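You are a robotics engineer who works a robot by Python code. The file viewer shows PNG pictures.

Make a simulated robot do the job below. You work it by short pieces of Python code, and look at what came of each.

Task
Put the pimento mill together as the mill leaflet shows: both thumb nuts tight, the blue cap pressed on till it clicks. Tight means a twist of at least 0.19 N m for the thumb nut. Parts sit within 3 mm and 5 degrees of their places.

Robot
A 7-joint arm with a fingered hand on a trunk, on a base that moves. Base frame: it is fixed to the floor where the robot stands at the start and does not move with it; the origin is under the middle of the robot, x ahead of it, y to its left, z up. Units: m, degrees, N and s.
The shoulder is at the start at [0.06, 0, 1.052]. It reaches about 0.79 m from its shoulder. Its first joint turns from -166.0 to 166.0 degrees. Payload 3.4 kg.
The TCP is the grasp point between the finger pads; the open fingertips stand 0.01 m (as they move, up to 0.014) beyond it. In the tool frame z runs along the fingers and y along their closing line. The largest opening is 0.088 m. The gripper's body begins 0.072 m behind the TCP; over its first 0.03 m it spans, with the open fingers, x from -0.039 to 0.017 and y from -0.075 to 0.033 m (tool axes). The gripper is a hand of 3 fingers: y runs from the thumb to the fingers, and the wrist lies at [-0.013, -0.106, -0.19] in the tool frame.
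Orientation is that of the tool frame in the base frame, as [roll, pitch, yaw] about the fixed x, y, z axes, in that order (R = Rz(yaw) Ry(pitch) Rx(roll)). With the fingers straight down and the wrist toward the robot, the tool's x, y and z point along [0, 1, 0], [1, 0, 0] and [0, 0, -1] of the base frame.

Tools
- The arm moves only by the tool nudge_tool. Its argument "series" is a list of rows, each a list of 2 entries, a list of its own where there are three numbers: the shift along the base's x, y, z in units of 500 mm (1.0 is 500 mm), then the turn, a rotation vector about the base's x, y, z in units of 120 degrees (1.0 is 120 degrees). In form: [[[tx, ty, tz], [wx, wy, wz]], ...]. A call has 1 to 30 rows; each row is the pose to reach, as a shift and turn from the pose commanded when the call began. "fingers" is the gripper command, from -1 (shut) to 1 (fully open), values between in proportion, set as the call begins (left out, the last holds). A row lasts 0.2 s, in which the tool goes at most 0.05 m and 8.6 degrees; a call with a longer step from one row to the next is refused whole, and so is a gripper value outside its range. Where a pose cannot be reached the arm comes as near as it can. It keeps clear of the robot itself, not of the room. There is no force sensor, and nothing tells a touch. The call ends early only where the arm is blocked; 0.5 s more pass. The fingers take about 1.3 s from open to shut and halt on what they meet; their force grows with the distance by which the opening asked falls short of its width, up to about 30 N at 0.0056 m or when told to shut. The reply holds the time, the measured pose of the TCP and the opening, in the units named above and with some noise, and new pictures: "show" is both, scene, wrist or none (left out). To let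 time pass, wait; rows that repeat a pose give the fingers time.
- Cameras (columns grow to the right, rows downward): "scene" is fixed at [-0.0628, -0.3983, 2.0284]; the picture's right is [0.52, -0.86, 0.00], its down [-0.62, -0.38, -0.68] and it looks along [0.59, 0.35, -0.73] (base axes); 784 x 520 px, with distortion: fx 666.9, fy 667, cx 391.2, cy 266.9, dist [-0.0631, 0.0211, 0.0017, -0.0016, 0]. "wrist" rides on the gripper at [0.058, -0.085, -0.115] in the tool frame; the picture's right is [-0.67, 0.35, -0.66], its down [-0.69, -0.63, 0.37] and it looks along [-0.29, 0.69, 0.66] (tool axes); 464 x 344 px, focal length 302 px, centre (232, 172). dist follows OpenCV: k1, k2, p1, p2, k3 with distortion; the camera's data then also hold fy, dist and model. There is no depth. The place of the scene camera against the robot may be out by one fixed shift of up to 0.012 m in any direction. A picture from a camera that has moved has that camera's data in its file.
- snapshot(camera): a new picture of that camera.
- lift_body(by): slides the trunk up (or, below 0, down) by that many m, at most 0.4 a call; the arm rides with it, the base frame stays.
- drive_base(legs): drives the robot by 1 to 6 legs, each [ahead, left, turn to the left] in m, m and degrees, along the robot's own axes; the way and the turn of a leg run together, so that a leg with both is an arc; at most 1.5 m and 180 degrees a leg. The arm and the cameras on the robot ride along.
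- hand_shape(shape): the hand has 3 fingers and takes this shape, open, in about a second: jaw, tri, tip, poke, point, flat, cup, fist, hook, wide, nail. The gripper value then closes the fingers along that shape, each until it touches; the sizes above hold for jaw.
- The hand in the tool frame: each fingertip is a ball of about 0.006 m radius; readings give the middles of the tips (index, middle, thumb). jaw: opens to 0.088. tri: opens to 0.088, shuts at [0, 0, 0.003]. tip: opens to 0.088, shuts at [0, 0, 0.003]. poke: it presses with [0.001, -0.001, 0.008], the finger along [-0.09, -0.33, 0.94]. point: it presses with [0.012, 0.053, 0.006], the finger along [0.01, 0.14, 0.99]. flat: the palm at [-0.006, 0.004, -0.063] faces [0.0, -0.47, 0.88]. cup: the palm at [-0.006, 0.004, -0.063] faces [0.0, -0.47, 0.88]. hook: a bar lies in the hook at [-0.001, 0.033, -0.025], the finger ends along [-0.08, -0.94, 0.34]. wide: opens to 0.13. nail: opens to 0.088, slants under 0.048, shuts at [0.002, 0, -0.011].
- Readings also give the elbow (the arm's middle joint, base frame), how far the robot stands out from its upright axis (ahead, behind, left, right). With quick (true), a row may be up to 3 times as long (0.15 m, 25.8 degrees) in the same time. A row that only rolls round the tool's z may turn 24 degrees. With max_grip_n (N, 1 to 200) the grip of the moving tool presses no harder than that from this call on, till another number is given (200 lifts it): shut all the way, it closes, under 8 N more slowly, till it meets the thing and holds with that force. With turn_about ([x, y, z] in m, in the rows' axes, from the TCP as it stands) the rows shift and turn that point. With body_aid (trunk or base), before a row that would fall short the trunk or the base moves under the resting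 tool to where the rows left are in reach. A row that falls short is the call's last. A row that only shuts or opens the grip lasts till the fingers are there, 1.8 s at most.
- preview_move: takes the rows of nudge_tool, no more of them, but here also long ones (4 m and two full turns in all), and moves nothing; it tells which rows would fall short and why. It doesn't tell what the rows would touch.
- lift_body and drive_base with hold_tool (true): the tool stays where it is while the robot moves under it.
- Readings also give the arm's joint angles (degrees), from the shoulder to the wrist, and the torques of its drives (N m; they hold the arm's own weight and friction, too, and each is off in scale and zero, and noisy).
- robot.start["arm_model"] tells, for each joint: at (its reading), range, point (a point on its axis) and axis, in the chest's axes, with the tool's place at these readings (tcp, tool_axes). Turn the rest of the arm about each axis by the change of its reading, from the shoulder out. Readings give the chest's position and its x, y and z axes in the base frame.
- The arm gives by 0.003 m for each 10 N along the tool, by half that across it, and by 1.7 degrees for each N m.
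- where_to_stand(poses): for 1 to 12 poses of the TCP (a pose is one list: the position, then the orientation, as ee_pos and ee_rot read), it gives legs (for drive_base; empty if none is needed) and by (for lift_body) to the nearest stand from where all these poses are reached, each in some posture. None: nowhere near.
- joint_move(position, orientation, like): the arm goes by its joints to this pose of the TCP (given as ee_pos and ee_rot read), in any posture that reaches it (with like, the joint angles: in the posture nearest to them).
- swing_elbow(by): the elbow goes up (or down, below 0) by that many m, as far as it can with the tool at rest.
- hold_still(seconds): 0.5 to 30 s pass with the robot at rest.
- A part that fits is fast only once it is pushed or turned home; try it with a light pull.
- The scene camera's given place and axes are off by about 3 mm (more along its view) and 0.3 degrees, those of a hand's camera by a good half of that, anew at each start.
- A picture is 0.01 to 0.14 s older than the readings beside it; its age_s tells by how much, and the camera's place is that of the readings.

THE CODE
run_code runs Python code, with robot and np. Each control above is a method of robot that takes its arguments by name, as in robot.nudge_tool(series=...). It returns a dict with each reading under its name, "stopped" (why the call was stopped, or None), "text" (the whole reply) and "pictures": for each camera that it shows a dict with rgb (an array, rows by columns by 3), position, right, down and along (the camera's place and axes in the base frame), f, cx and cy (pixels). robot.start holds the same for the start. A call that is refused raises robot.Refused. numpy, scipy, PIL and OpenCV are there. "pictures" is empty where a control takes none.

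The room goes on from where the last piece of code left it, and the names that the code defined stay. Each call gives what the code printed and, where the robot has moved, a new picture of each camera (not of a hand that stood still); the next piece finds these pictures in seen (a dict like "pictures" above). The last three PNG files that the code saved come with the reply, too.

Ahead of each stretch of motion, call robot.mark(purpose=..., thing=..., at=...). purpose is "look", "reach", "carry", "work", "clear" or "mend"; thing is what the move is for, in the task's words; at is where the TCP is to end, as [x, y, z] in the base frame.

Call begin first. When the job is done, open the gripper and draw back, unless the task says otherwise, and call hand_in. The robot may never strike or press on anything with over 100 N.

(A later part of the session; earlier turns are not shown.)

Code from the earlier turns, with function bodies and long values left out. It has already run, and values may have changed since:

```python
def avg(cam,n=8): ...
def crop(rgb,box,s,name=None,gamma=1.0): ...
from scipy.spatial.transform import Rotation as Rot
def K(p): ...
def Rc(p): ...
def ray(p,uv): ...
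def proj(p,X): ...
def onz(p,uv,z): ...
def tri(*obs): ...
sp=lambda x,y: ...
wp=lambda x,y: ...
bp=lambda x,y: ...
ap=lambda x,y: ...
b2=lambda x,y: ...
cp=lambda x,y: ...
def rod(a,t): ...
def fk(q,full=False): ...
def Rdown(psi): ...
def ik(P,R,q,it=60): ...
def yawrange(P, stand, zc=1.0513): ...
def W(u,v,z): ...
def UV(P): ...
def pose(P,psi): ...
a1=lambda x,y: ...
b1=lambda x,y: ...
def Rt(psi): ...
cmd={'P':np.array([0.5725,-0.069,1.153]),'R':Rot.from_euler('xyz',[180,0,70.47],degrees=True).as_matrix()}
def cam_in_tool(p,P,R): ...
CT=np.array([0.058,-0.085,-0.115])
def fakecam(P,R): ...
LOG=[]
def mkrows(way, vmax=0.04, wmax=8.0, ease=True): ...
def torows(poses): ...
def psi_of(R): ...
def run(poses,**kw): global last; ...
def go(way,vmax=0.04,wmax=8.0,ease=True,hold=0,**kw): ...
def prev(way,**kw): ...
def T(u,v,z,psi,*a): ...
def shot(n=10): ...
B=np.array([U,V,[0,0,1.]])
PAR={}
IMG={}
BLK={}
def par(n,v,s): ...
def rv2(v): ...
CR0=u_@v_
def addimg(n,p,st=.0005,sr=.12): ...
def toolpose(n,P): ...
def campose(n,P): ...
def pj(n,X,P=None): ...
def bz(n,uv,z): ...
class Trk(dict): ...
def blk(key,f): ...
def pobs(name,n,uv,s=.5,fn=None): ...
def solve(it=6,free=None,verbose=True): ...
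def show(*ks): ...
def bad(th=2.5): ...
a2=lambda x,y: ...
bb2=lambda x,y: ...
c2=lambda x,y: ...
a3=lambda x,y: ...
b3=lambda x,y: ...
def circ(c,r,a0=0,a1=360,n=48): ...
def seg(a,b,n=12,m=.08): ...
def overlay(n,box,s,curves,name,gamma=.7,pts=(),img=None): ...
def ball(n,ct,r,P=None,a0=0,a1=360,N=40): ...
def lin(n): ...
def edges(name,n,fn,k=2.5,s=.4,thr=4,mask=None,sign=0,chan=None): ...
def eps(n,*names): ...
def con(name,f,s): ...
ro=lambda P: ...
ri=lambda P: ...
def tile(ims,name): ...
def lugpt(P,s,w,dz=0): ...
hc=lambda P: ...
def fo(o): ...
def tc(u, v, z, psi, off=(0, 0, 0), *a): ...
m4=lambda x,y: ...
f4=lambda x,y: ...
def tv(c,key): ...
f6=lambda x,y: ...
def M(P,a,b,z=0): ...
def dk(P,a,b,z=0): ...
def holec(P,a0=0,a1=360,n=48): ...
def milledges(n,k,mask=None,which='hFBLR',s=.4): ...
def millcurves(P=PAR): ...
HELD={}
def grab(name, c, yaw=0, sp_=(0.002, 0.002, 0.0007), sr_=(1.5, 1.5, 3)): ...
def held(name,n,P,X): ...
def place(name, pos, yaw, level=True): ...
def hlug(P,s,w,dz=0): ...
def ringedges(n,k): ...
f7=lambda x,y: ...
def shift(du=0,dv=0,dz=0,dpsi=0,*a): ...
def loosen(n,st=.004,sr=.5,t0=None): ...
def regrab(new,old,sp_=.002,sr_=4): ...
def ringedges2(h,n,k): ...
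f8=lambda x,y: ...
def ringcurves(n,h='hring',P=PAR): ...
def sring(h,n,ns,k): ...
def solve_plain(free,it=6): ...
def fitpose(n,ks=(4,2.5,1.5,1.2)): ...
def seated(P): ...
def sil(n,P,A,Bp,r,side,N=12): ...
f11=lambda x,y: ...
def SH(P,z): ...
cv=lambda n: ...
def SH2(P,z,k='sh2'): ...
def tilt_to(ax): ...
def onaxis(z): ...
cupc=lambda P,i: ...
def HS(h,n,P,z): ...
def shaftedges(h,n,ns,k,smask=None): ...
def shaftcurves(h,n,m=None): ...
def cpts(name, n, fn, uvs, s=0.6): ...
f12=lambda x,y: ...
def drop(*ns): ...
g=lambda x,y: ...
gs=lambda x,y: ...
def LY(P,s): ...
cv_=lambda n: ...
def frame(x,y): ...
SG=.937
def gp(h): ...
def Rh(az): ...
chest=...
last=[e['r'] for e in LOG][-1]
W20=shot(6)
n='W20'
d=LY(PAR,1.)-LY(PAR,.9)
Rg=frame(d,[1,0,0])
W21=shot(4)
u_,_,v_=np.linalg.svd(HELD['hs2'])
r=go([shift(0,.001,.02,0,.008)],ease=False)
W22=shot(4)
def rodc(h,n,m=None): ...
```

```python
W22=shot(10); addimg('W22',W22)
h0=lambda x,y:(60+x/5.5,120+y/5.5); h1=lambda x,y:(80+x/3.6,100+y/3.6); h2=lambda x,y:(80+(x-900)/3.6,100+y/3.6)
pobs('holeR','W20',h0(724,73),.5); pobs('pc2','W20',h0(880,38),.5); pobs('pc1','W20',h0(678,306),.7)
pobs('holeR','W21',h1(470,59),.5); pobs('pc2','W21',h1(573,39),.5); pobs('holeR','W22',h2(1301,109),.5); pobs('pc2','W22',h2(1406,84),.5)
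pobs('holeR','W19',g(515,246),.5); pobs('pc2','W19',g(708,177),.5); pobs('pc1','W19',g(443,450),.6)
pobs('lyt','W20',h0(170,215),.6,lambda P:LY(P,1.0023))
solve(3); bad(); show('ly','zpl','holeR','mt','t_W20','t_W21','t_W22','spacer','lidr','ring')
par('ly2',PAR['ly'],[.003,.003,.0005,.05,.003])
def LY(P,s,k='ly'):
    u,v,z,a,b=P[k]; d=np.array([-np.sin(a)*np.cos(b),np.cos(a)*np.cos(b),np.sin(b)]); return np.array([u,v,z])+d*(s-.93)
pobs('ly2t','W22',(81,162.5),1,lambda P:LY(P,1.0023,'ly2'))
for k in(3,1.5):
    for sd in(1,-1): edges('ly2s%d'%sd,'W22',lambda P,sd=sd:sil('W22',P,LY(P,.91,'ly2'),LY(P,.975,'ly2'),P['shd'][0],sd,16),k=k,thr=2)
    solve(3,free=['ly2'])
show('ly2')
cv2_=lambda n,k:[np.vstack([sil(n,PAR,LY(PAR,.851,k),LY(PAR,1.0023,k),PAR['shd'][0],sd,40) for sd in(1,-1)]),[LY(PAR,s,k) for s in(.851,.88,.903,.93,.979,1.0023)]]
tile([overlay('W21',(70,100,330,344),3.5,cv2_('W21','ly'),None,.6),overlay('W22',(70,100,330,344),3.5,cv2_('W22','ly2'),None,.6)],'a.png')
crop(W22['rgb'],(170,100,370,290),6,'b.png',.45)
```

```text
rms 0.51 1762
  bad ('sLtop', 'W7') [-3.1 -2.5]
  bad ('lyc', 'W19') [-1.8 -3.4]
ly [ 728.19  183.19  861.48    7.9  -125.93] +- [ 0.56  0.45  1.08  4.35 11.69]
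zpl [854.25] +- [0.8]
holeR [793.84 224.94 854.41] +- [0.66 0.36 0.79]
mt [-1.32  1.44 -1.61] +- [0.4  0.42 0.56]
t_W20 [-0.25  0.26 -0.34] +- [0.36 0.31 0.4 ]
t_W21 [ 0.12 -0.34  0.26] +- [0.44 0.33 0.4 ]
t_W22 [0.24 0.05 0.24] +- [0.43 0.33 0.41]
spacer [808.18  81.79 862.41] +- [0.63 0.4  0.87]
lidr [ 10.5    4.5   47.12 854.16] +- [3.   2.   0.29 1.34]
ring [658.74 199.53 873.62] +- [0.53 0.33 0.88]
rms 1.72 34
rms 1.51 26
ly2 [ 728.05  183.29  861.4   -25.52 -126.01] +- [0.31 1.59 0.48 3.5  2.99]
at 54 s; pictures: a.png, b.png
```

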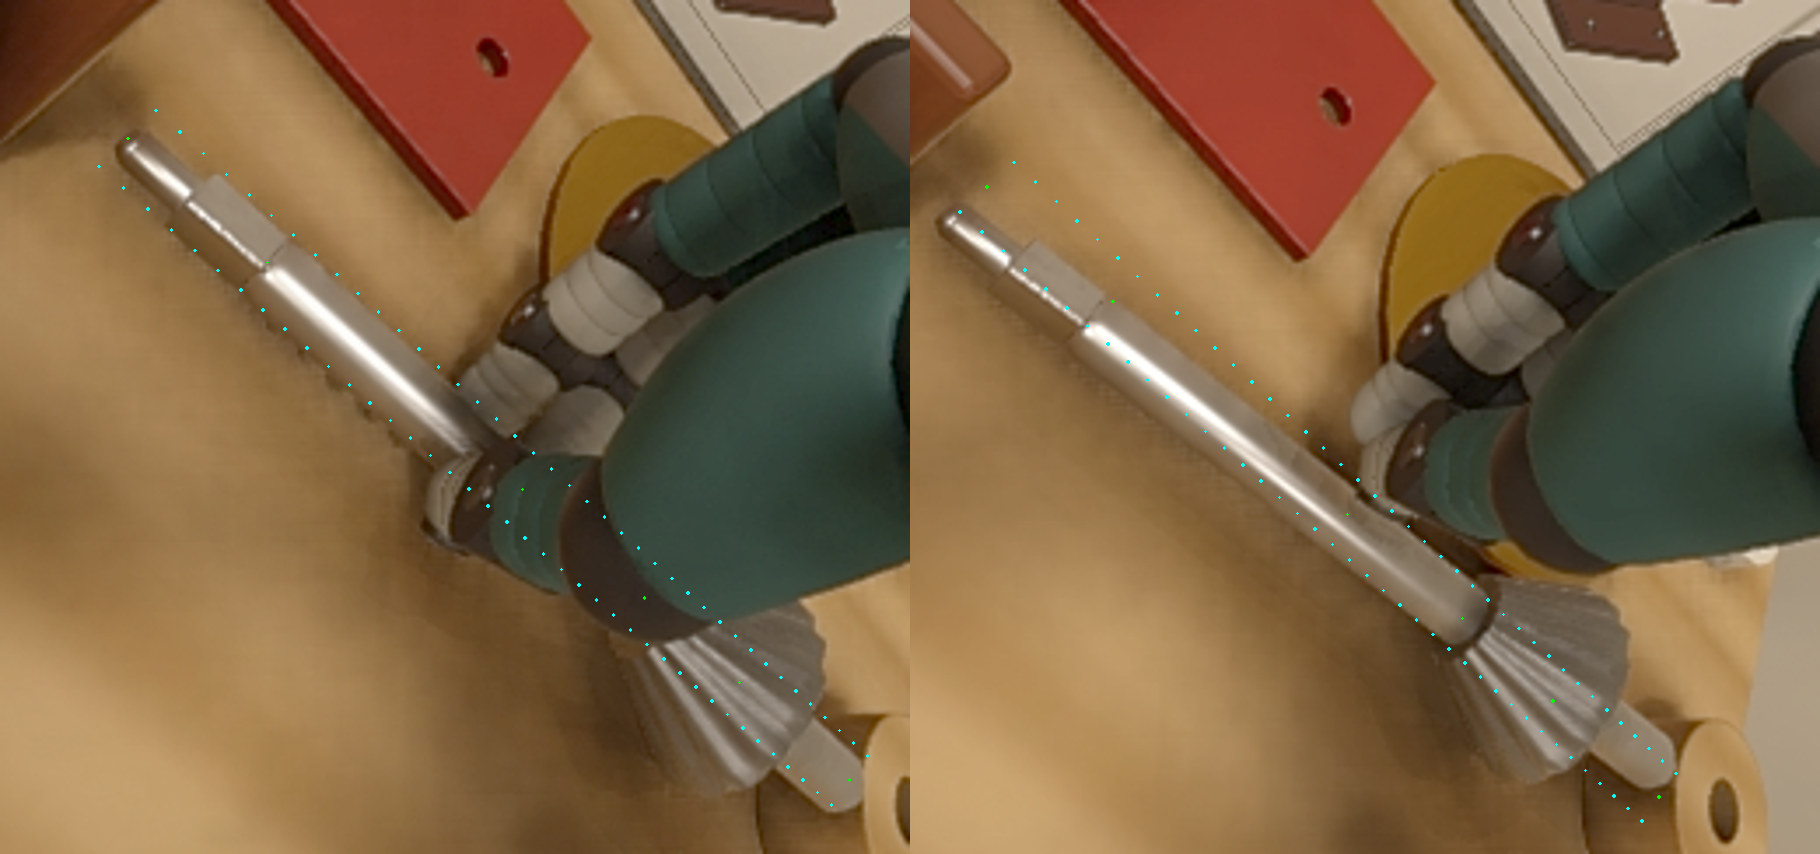

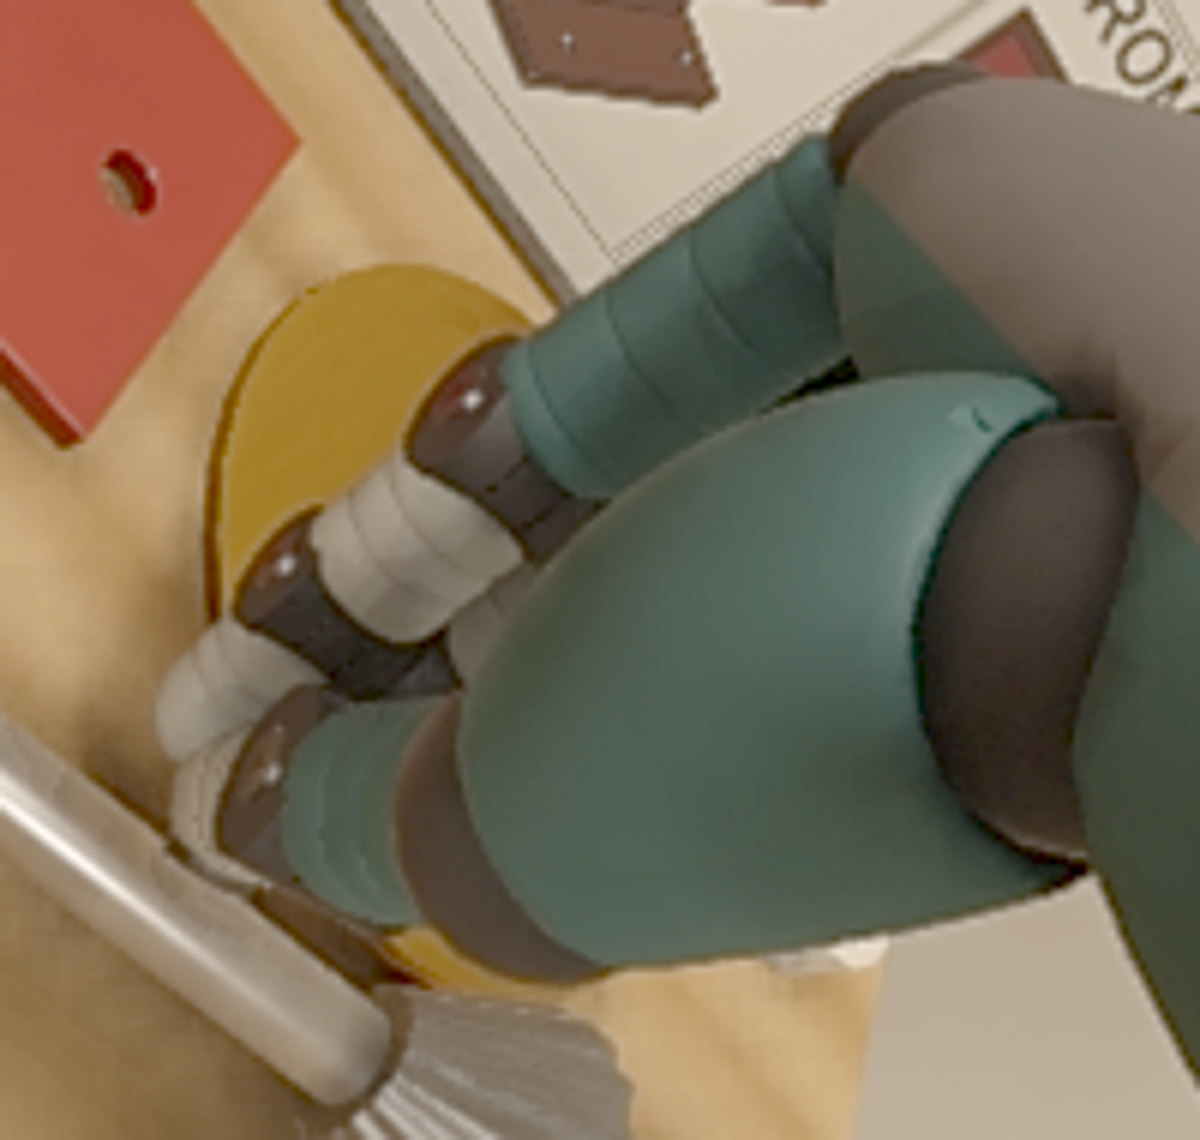

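```python
for key in list(BLK):
    if key[0].startswith('ly2'): BLK.pop(key)
h3=lambda x,y:(70+(x-910)/3.5,100+y/3.5)
par('ly2',PAR['ly'],[.003,.003,.0005,.05,.003])
pobs('ly2t','W22',h3(951,219),.5,lambda P:LY(P,1.0023,'ly2')); pobs('ly2b','W22',h3(1655,765),1,lambda P:LY(P,.8515,'ly2'))
solve_plain(['ly2'])
for k in(2,1.5):
    for sd in(1,-1): edges('ly2s%d'%sd,'W22',lambda P,sd=sd:sil('W22',P,LY(P,.91,'ly2'),LY(P,.975,'ly2'),P['shd'][0],sd,16),k=k,thr=2)
    solve(3,free=['ly2'])
show('ly2')
overlay('W22',(70,100,330,344),4.5,cv2_('W22','ly2'),'a.png',.6)
```

```text
rms 0.79
rms 0.99 36
rms 1.0 36
ly2 [ 727.05  183.47  860.82   53.85 -125.44] +- [0.24 0.23 0.41 2.85 2.92]
at 54 s; pictures: a.png
```

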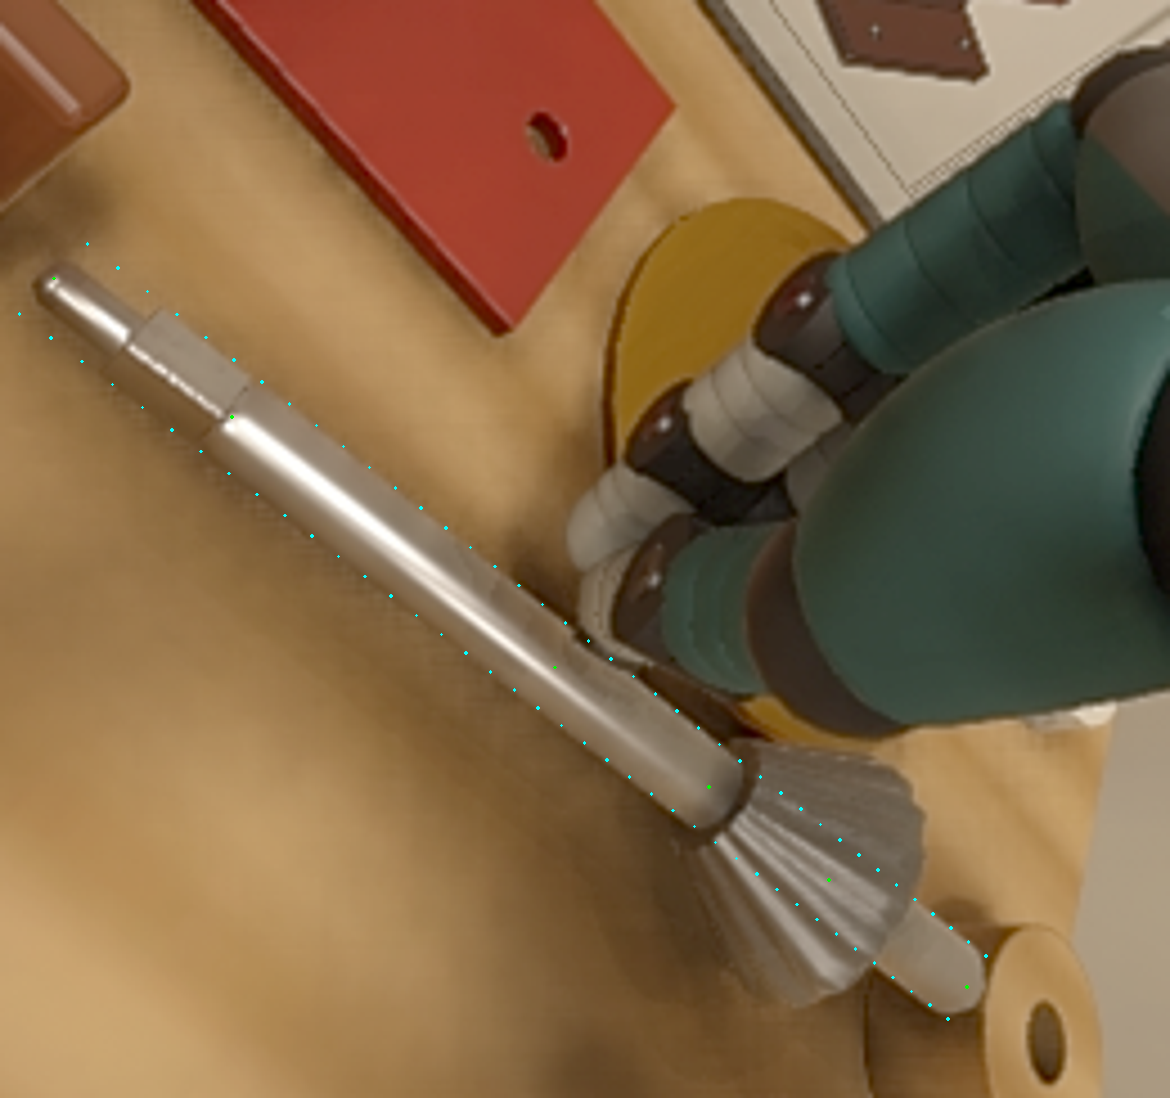

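```python
PAR['ly2'][2:]=[.8612,.052,-.122]
d=LY(PAR,1.,'ly2')-LY(PAR,.9,'ly2'); d/=np.linalg.norm(d); Rg=frame(d,[1,0,0]); SG=.926
def gp(h): return (B.T@LY(PAR,SG,'ly2')-Rg@np.array([0,-.0005,-.0018+h]),Rg)
robot.mark(purpose='mend',thing='fallen shaft with the grinding cone',at=gp(0)[0].tolist())
r=go([gp(.024)+(.004,),gp(.012)+(.008,),gp(0)+(.006,)],fingers=fo(.026),ease=False)
print(r['fingertips'])
r=go([shift()],fingers=-1,max_grip_n=16)
print(r['fingertips'])
W21=shot(4); addimg('W21b',W21)
Rt_=B@Rg; HELD['hs2']=Rt_.T@np.c_[Rt_[:,1],Rt_[:,2],Rt_[:,0]]
par('hs2_t',(B@cmd['R']).T@(LY(PAR,.967,'ly2')-B@cmd['P']),.002); par('hs2_r',[0,0,0],np.radians([.01,4,4]))
overlay('W21b',(80,100,330,344),4.5,rodc('hs2','W21b')+[ball('W21b',t,.0057) for t in r['fingertips']],'a.png',.6)
```

```text
t 55.8 cmd [0.7278 0.1793 0.8599] psi 2.9 err mm [ 1.8 -0.2  0.8] deg [-0.11 -0.07 -0.27] open 0.0237 
   q [69.2, 38.0, 39.7, 106.9, -12.9, 10.4, -35.8] tau [0.57, -9.9, 2.98, -3.28, 0.06, -0.49, 0.03] chest z 1.0523
[[0.0044, 0.0185, 0.0033], [-0.0091, 0.0182, 0.0037], [0.0, -0.0203, 0.0028]]
t 57.2 cmd [0.7278 0.1793 0.8599] psi 2.9 err mm [ 1.5 -0.3  0.4] deg [-0.11 -0.07 -0.27] open 0.0014 
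   q [69.2, 38.0, 39.7, 107.0, -12.9, 10.4, -35.9] tau [0.13, -10.21, 3.13, -3.42, 0.12, -0.46, 0.08] chest z 1.0523
[[0.0046, 0.0045, 0.0017], [-0.0083, 0.003, 0.0018], [-0.0006, -0.0003, -0.0003]]
at 57 s; pictures: scene, wrist, a.png
```

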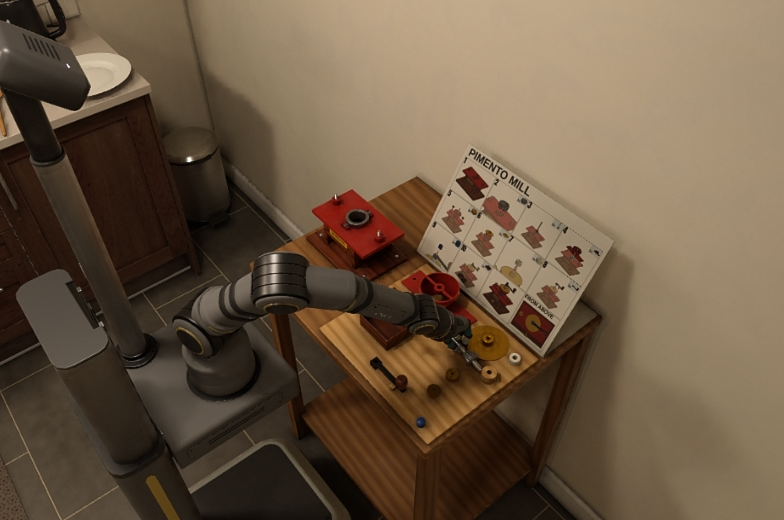

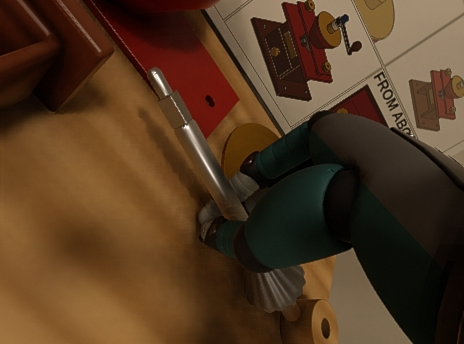

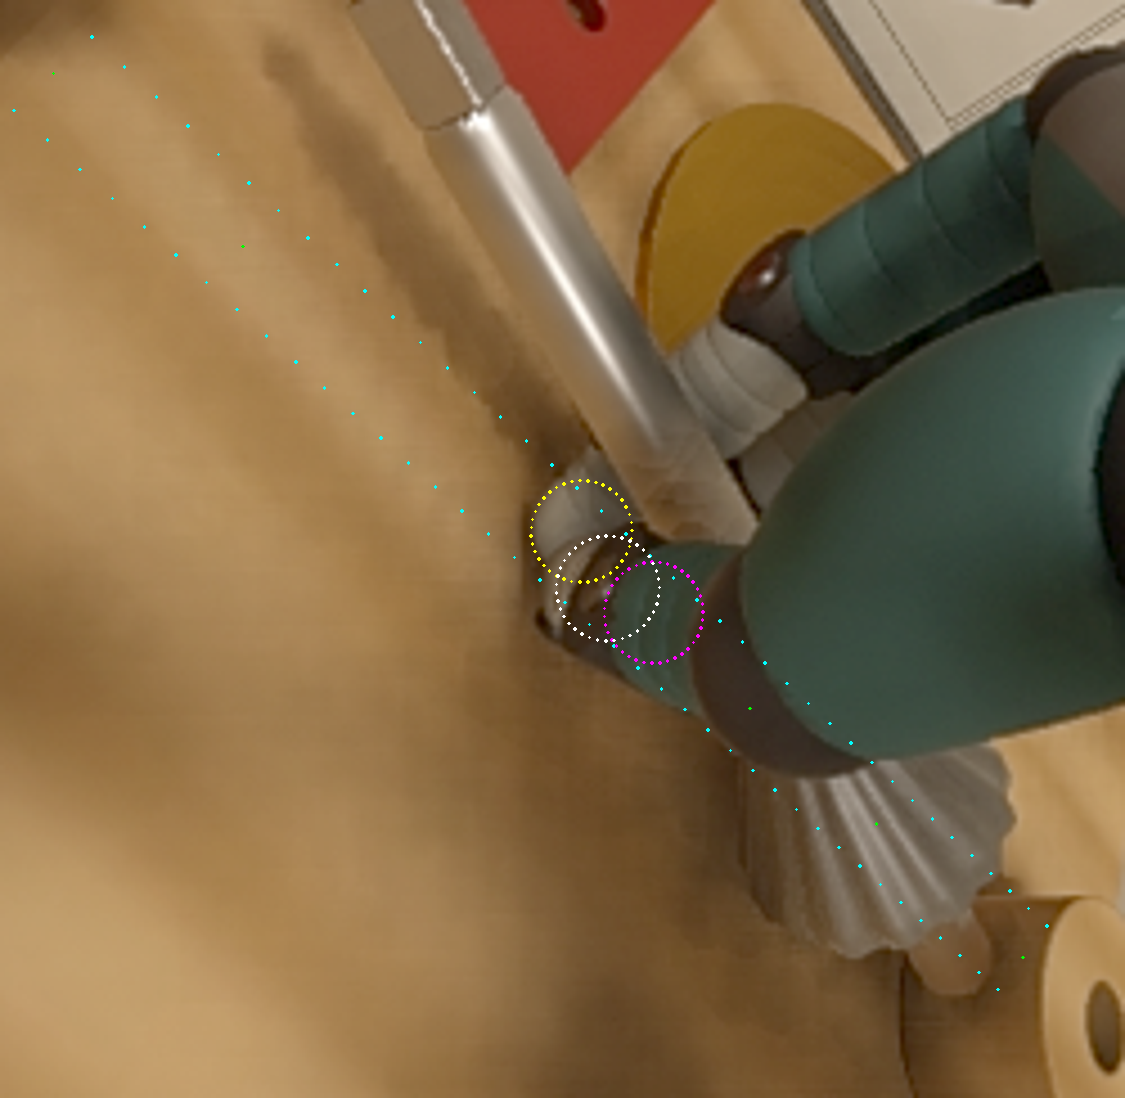

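```python
r=go([shift(0,.001,.012,0,.004)],ease=False)
print(r['fingertips'])
W23=shot(8); addimg('W23',W23); S23=avg('scene',8); addimg('S23',S23)
tile([crop(IMG[n]['rgb'],(120,50,340,344),3.6,None,.5) for n in('W21b','W23')],'a.png')
crop(S23['rgb'],(425,305,505,385),10,'b.png',.6)
```

```text
t 58.6 cmd [0.7278 0.1803 0.8719] psi 2.9 err mm [ 1.2  0.3 -0.3] deg [-0.11 -0.07 -0.27] open 0.0 
   q [70.4, 36.4, 41.1, 107.1, -12.2, 12.0, -35.9] tau [0.16, -9.77, 2.98, -4.11, 0.08, -0.52, 0.08] chest z 1.0523
[[0.0034, 0.0048, 0.0016], [-0.0089, 0.003, 0.0026], [-0.0013, 0.0002, 0.0014]]
at 59 s; pictures: scene, wrist, a.png, b.png
```

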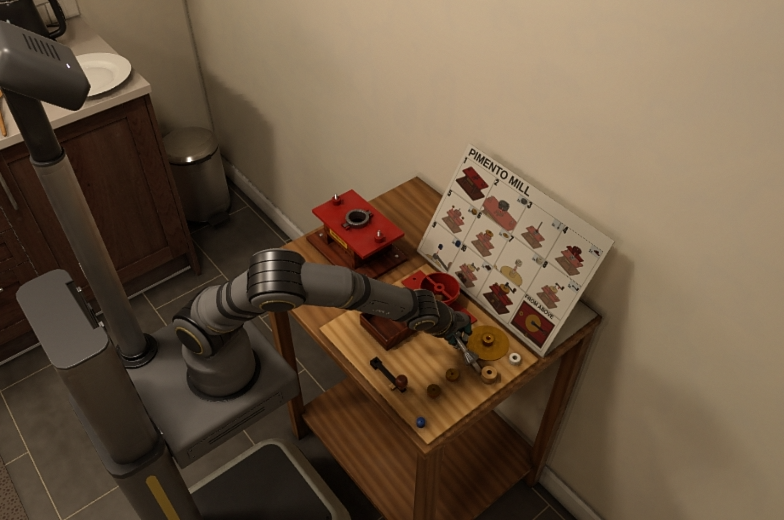

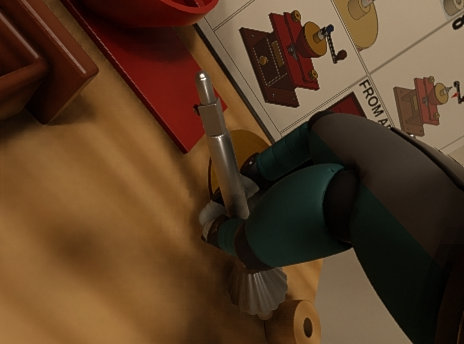

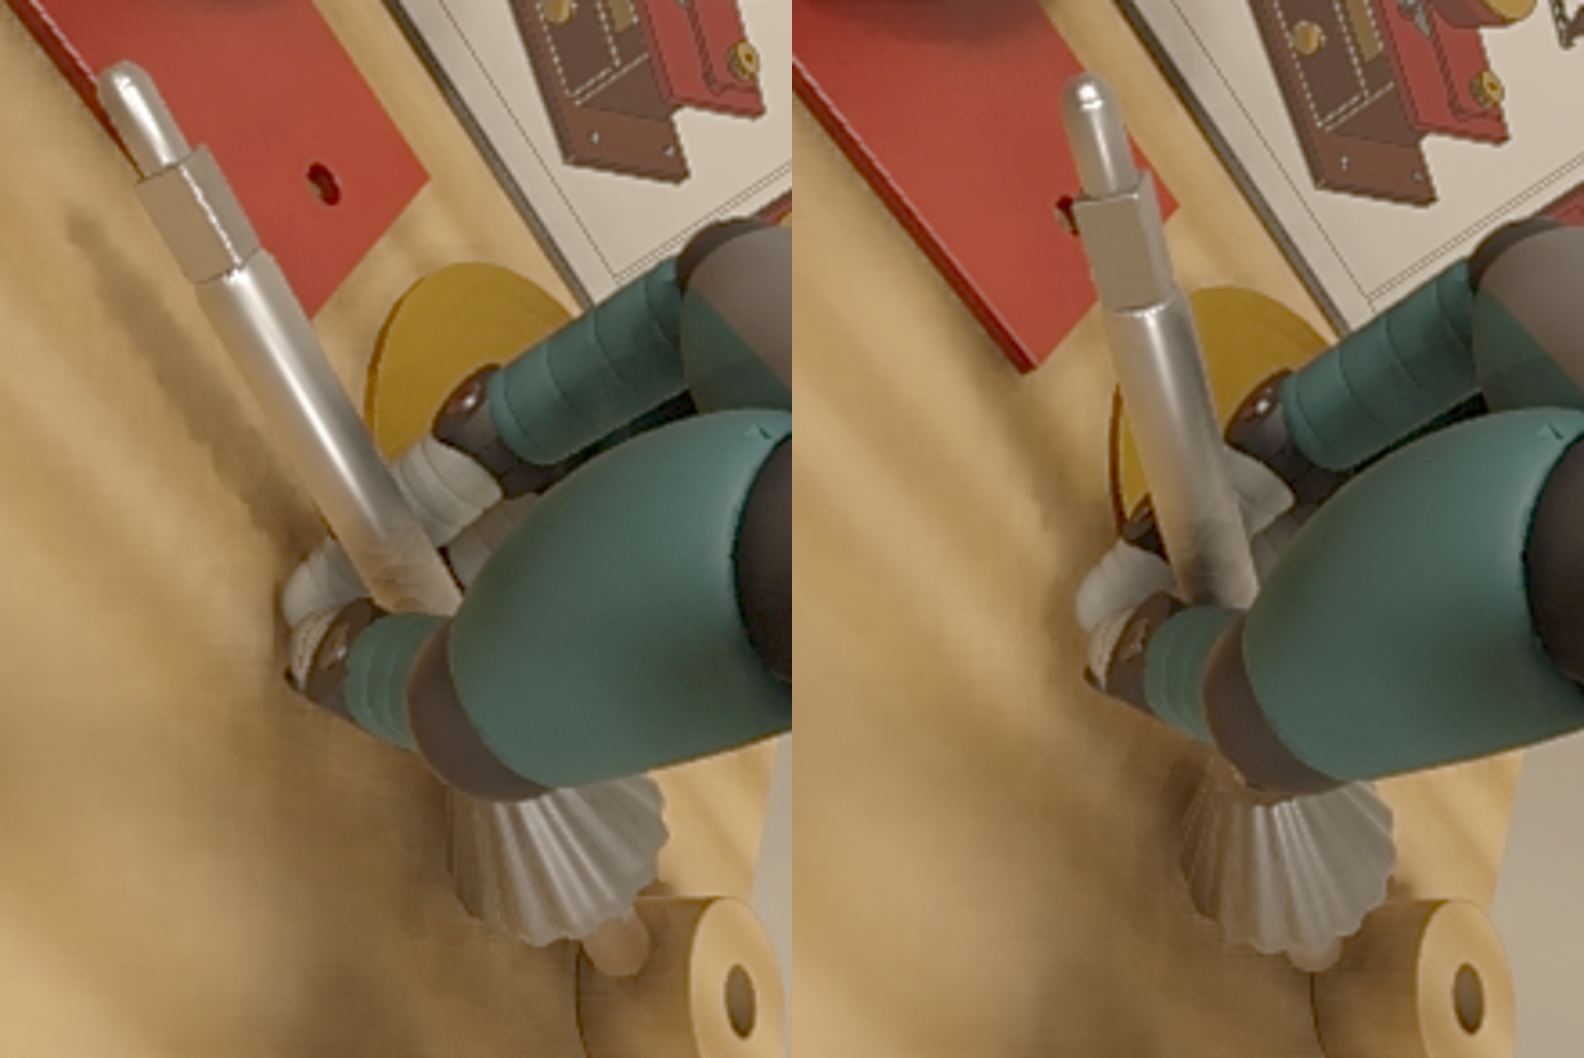

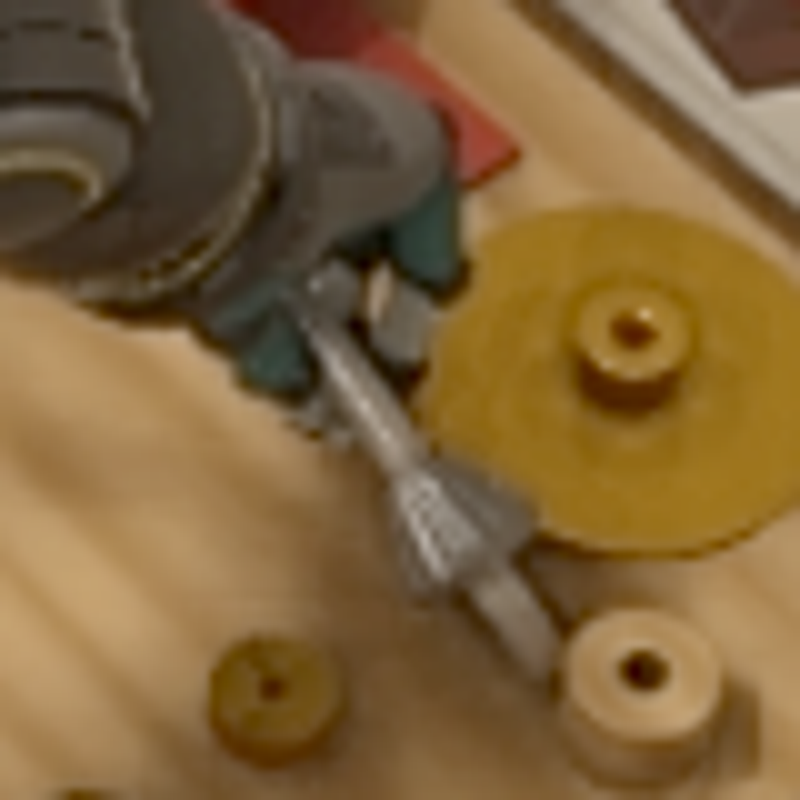

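```python
def toolpt(uv,x):
    d=(rv2(PAR['mr'])@CR0).T@np.array([(uv[0]-232)/302.4,(uv[1]-172)/302.4,1]); c=CT+PAR['mt']; return ((c+d*(x-c[0])/d[0])*1000).round(1)
# W20 (open .03) centres of tip, last joint, middle joint
for nm,uv,x in[('idx tip',h0(882,418),.0045),('idx dip',h0(962,322),.005),('idx pip',h0(1120,190),.006),('th tip',h0(722,808),0),('th ip',h0(770,830),0),('th mp',h0(1040,830),0)]: print(nm,toolpt(uv,x))
tile([crop(IMG[n]['rgb'],(165,120,305,310),4.4,None,.45) for n in('W20','W21','W22')],'a.png')
par('ly3',[.727,.178,.885,.05,.5],[.005,.005,.02,.2,.4])
k3=lambda x,y:(120+(x-792)/3.6,50+y/3.6); s3=lambda x,y:(425+x/10,305+y/10)
pobs('t','W23',k3(1088,88),.7,lambda P:LY(P,1.0023,'ly3')); pobs('s','W23',k3(1142,303),.7,lambda P:LY(P,.979,'ly3')); pobs('b','W23',k3(1312,950),1.5,lambda P:LY(P,.853,'ly3'))
pobs('b','S23',s3(545,675),.5,lambda P:LY(P,.852,'ly3')); pobs('c','S23',s3(408,470),.5,lambda P:LY(P,.903,'ly3'))
solve_plain(['ly3']); show('ly3'); print([LY(PAR,s,'ly3') for s in(.851,.88,.903,1.0023)])
t,R=toolpose('W23',PAR); print([((LY(PAR,s,'ly3')-t)@R*1000).round(1) for s in(.903,.92,.93,.94,1.0023)])
tile([overlay('W23',(120,50,340,344),3.2,cv2_('W23','ly3'),None,.5),overlay('S23',(425,305,505,385),10,cv2_('S23','ly3'),None,.5)],'b.png')
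```

```text
idx tip [ 4.5 21.5  2.9]
idx dip [ 5.  31.9 -4.4]
idx pip [  6.   39.4 -24.7]
th tip [  0.  -21.3   3.7]
th ip [  0.  -25.1  -6. ]
th mp [  0.  -31.  -39.2]
rms 0.58
ly3 [730.82 177.62 886.06 -35.79 431.16] +- [ 0.  0.  0. -0.  0.]
[array([0.7282, 0.1059, 0.853 ]), array([0.7292, 0.1322, 0.8652]), array([0.7299, 0.1531, 0.8748]), array([0.7332, 0.2433, 0.9163])]
[array([-27.4,   0.8,   0.5]), array([-13. ,   2.1,  -8.5]), array([ -4.5,   2.8, -13.7]), array([  3.9,   3.6, -19. ]), array([ 56.7,   8.3, -51.7])]
at 59 s; pictures: a.png, b.png
```

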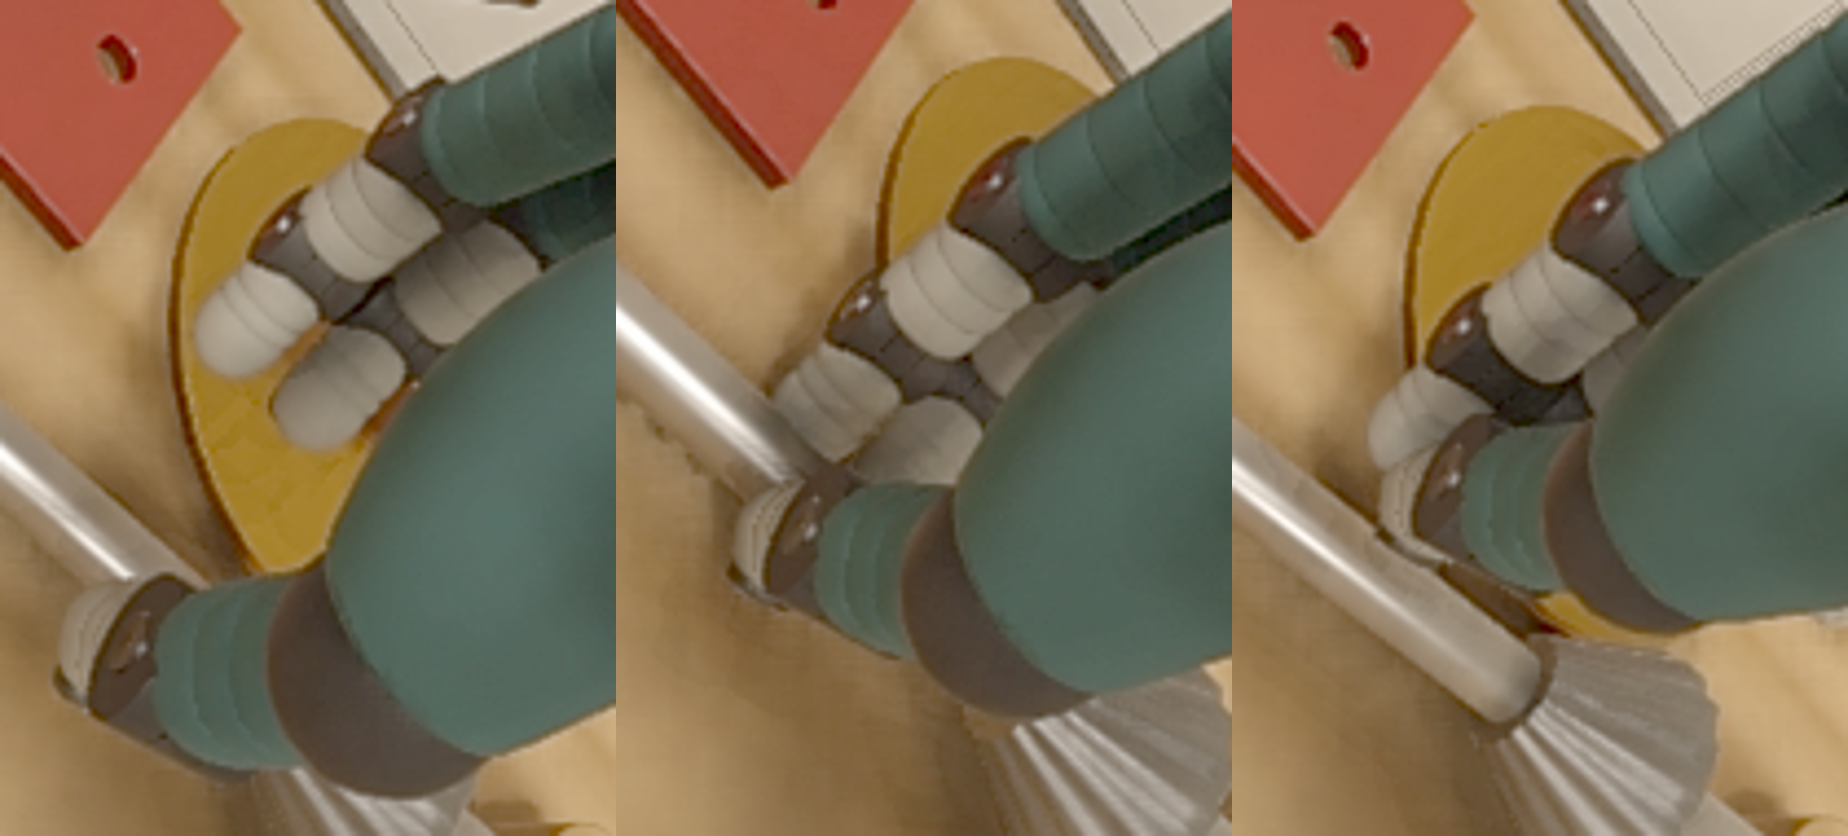

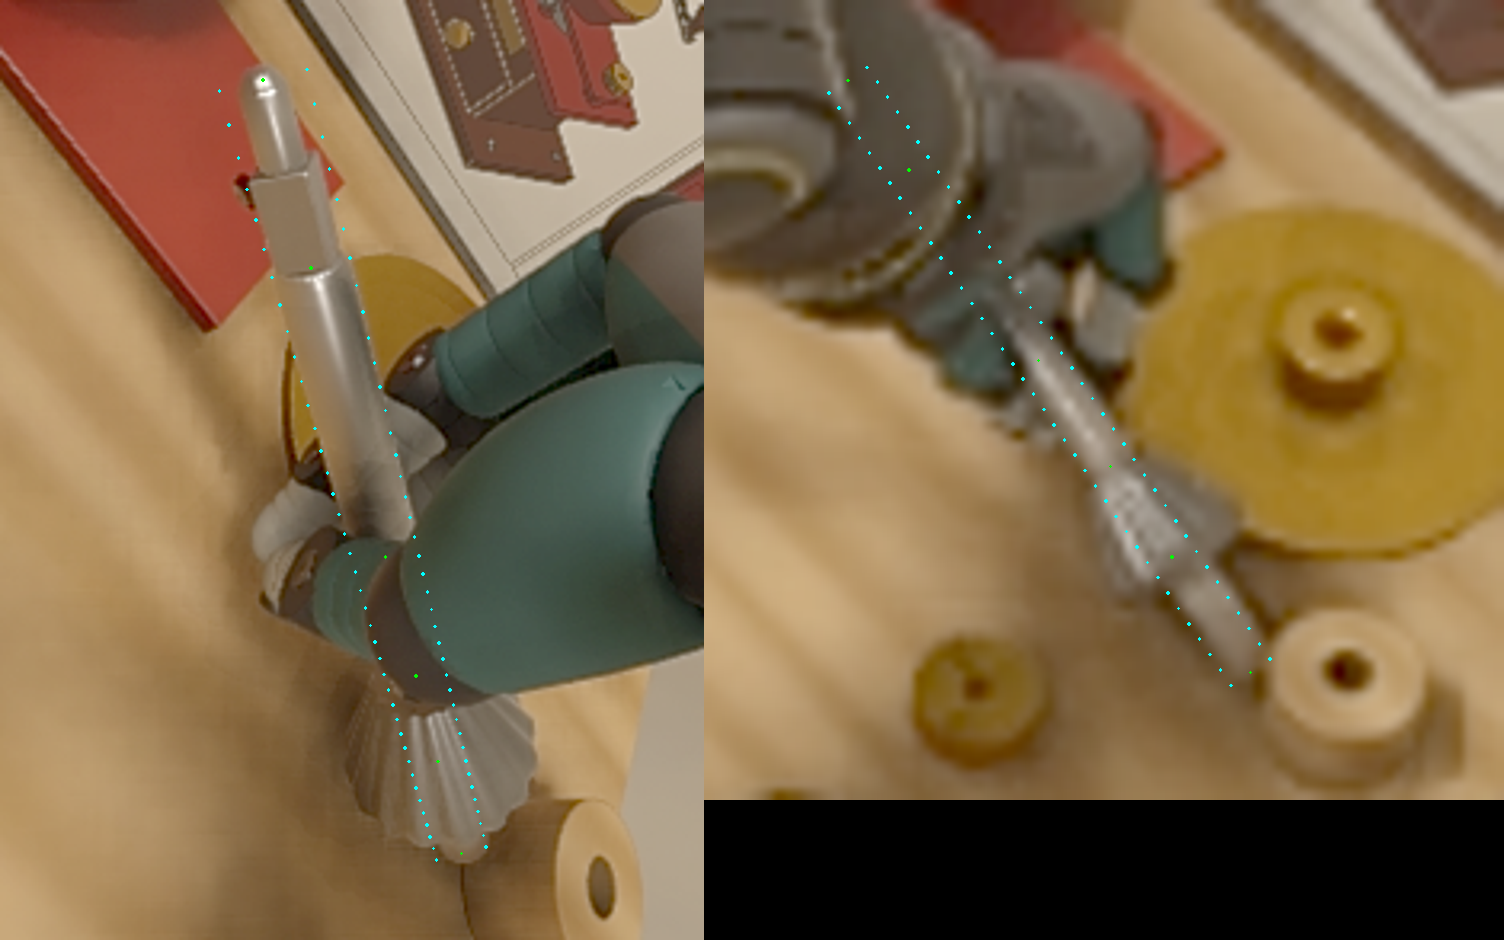

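```python
drop('W23','S23')
r=go([shift(0,.002,-.011,0,.005)],ease=False)
r=go([shift()],fingers=fo(.028),hold=1)
print(r['fingertips'])
W24=shot(8); addimg('W24',W24)
overlay('W24',(80,100,330,344),4.5,cv2_('W24','ly2')+[[PAR['holeR'],PAR['pc2']]]+[ball('W24',t,.0057) for t in r['fingertips']],'a.png',.6)
```

```text
t 59.7 cmd [0.7278 0.1823 0.8609] psi 2.9 err mm [ 1.5  1.  -0.4] deg [-0.31 -0.08 -0.27] open 0.0 
   q [69.1, 37.4, 39.7, 107.5, -12.7, 10.2, -35.6] tau [-0.09, -9.34, 2.56, -3.33, 0.01, -0.58, 0.08] chest z 1.0523
t 61.2 cmd [0.7278 0.1823 0.8609] psi 2.9 err mm [ 1.4  0.9 -0.2] deg [-0.31 -0.08 -0.27] open 0.0289 
   q [69.1, 37.4, 39.7, 107.5, -12.7, 10.3, -35.6] tau [0.11, -9.45, 2.89, -3.52, 0.08, -0.4, 0.06] chest z 1.0523
[[0.0055, 0.0202, 0.0033], [-0.0091, 0.0198, 0.0026], [-0.0002, -0.0211, 0.0017]]
at 61 s; pictures: scene, wrist, a.png
```

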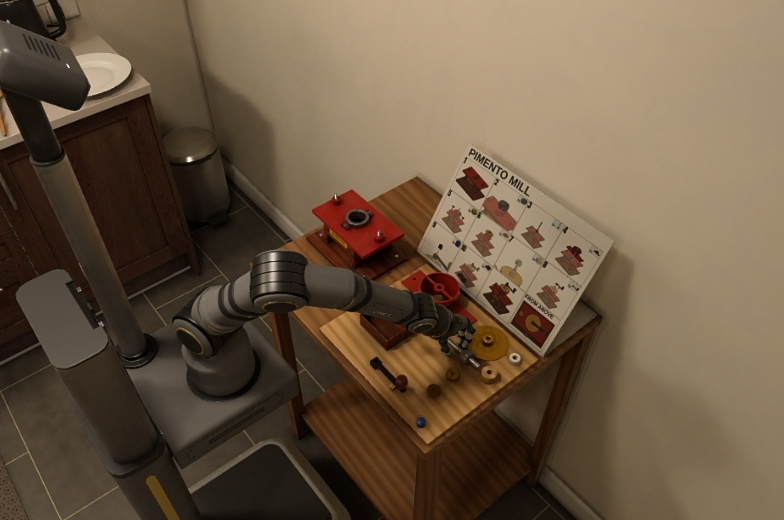

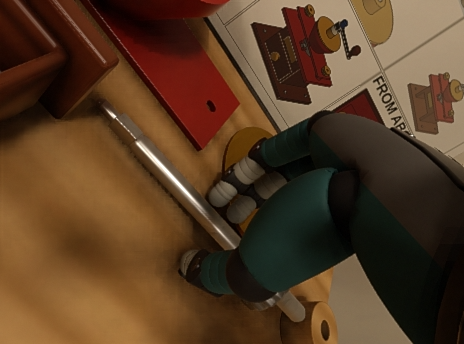

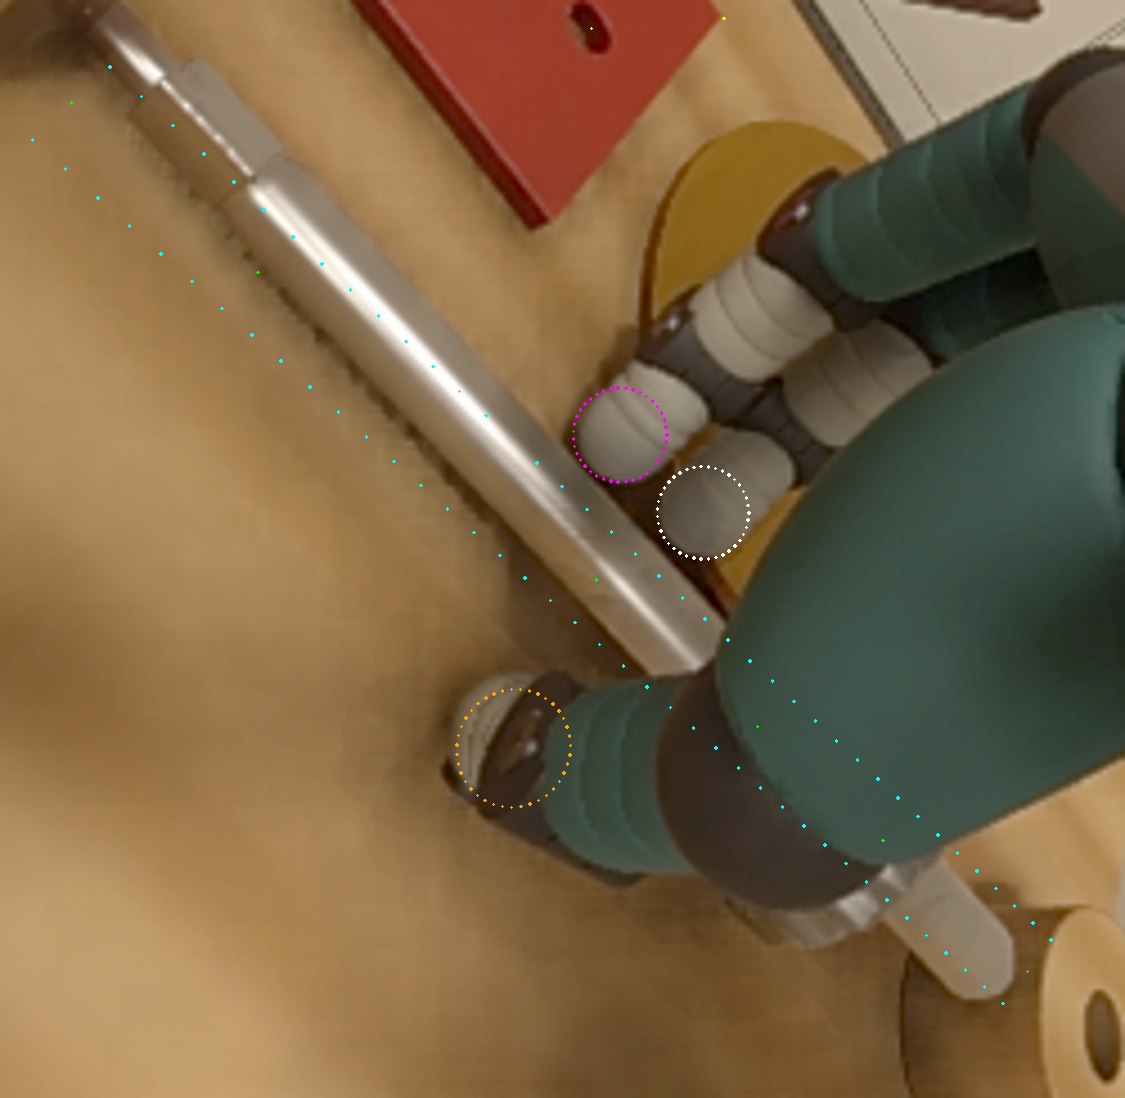

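```python
h4=lambda x,y:(80+x/4.5,100+y/4.5)
pobs('holeR','W24',h4(590,28),.5); pobs('pc2','W24',h4(719,17),.5); solve(2,free=['t_W24','r_W24']); show('t_W24')
par('ly4',[.729,.188,.8612,-.02,-.122],[.004,.006,.0003,.1,.002])
pobs('ly4t','W24',h4(85,8),.8,lambda P:LY(P,1.0023,'ly4')); pobs('ly4s','W24',h4(255,180),.7,lambda P:LY(P,.979,'ly4')); pobs('ly4b','W24',h4(985,972),1,lambda P:LY(P,.853,'ly4'))
solve_plain(['ly4'])
for k in(2,1.5):
    for sd in(1,-1): edges('ly4s%d'%sd,'W24',lambda P,sd=sd:sil('W24',P,LY(P,.925,'ly4'),LY(P,.975,'ly4'),P['shd'][0],sd,16),k=k,thr=2)
    solve(3,free=['ly4'])
show('ly4')
overlay('W24',(80,90,330,344),4,cv2_('W24','ly4'),'a.png',.6,pts=eps('W24'))
```

```text
rms 0.6 4
t_W24 [ 0.04 -0.24  0.19] +- [0.43 0.25 0.35]
rms 0.64
rms 0.6 38
rms 0.59 37
ly4 [ 729.54  189.86  861.34  -40.45 -122.61] +- [0.21 0.23 0.26 3.4  1.96]
at 61 s; pictures: a.png
```

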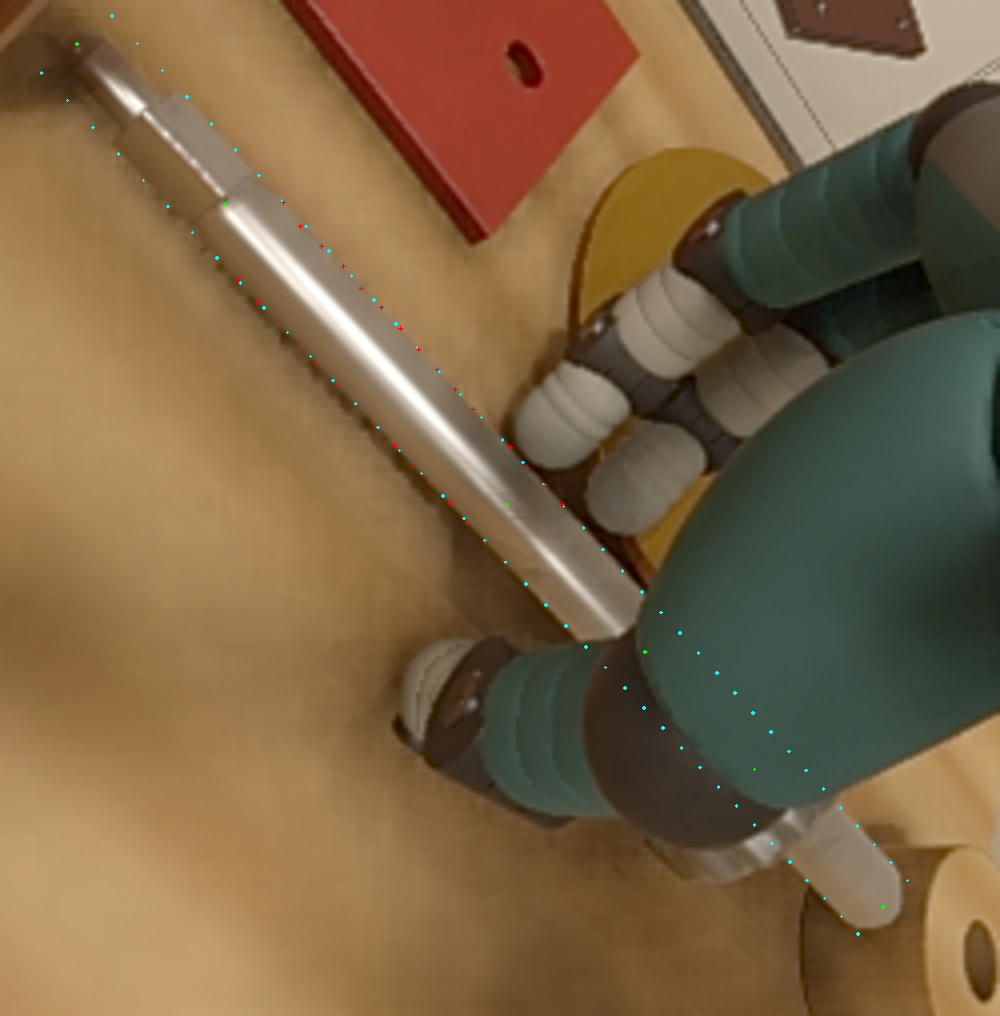

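```python
PAR['ly4'][2]=.8612
d=LY(PAR,1.,'ly4')-LY(PAR,.9,'ly4'); d/=np.linalg.norm(d); Rg=frame(d,[1,0,0]); SG=.931
def gp(h): return (B.T@LY(PAR,SG,'ly4')-Rg@np.array([0,-.0005,.0008+h]),Rg)
r=go([gp(0)+(.005,)],ease=False,wmax=4)
r=go([shift()],fingers=-1,max_grip_n=8)
print(r['fingertips'])
W25=shot(6); addimg('W25',W25)
Rt_=B@Rg; HELD['hs2']=Rt_.T@np.c_[Rt_[:,1],Rt_[:,2],Rt_[:,0]]
par('hs2_t',(B@cmd['R']).T@(LY(PAR,.967,'ly4')-B@cmd['P']),.002); par('hs2_r',[0,0,0],np.radians([.01,4,4]))
overlay('W25',(80,90,330,344),4,rodc('hs2','W25')+[ball('W25',t,.0057) for t in r['fingertips']],'a.png',.6)
```

```text
t 62.1 cmd [0.7301 0.1909 0.8619] psi -2.3 err mm [ 0.8 -0.3  0.2] deg [-0.07  0.09 -0.19] open 0.0289 
   q [62.1, 33.5, 33.2, 110.1, -10.4, 6.2, -28.9] tau [-0.34, -9.89, 1.88, -3.44, 0.08, -0.5, 0.1] chest z 1.0523
t 63.9 cmd [0.7301 0.1909 0.8619] psi -2.3 err mm [ 0.7 -0.1  0.2] deg [-0.17  0.09 -0.09] open 0.0052 
   q [62.1, 33.5, 33.2, 110.1, -10.5, 6.2, -29.0] tau [0.54, -8.91, 1.79, -3.58, 0.01, -0.49, 0.04] chest z 1.0523
[[0.0057, 0.0068, 0.0034], [-0.0096, 0.0079, 0.004], [-0.0004, -0.011, 0.0026]]
at 64 s; pictures: scene, wrist, a.png
```

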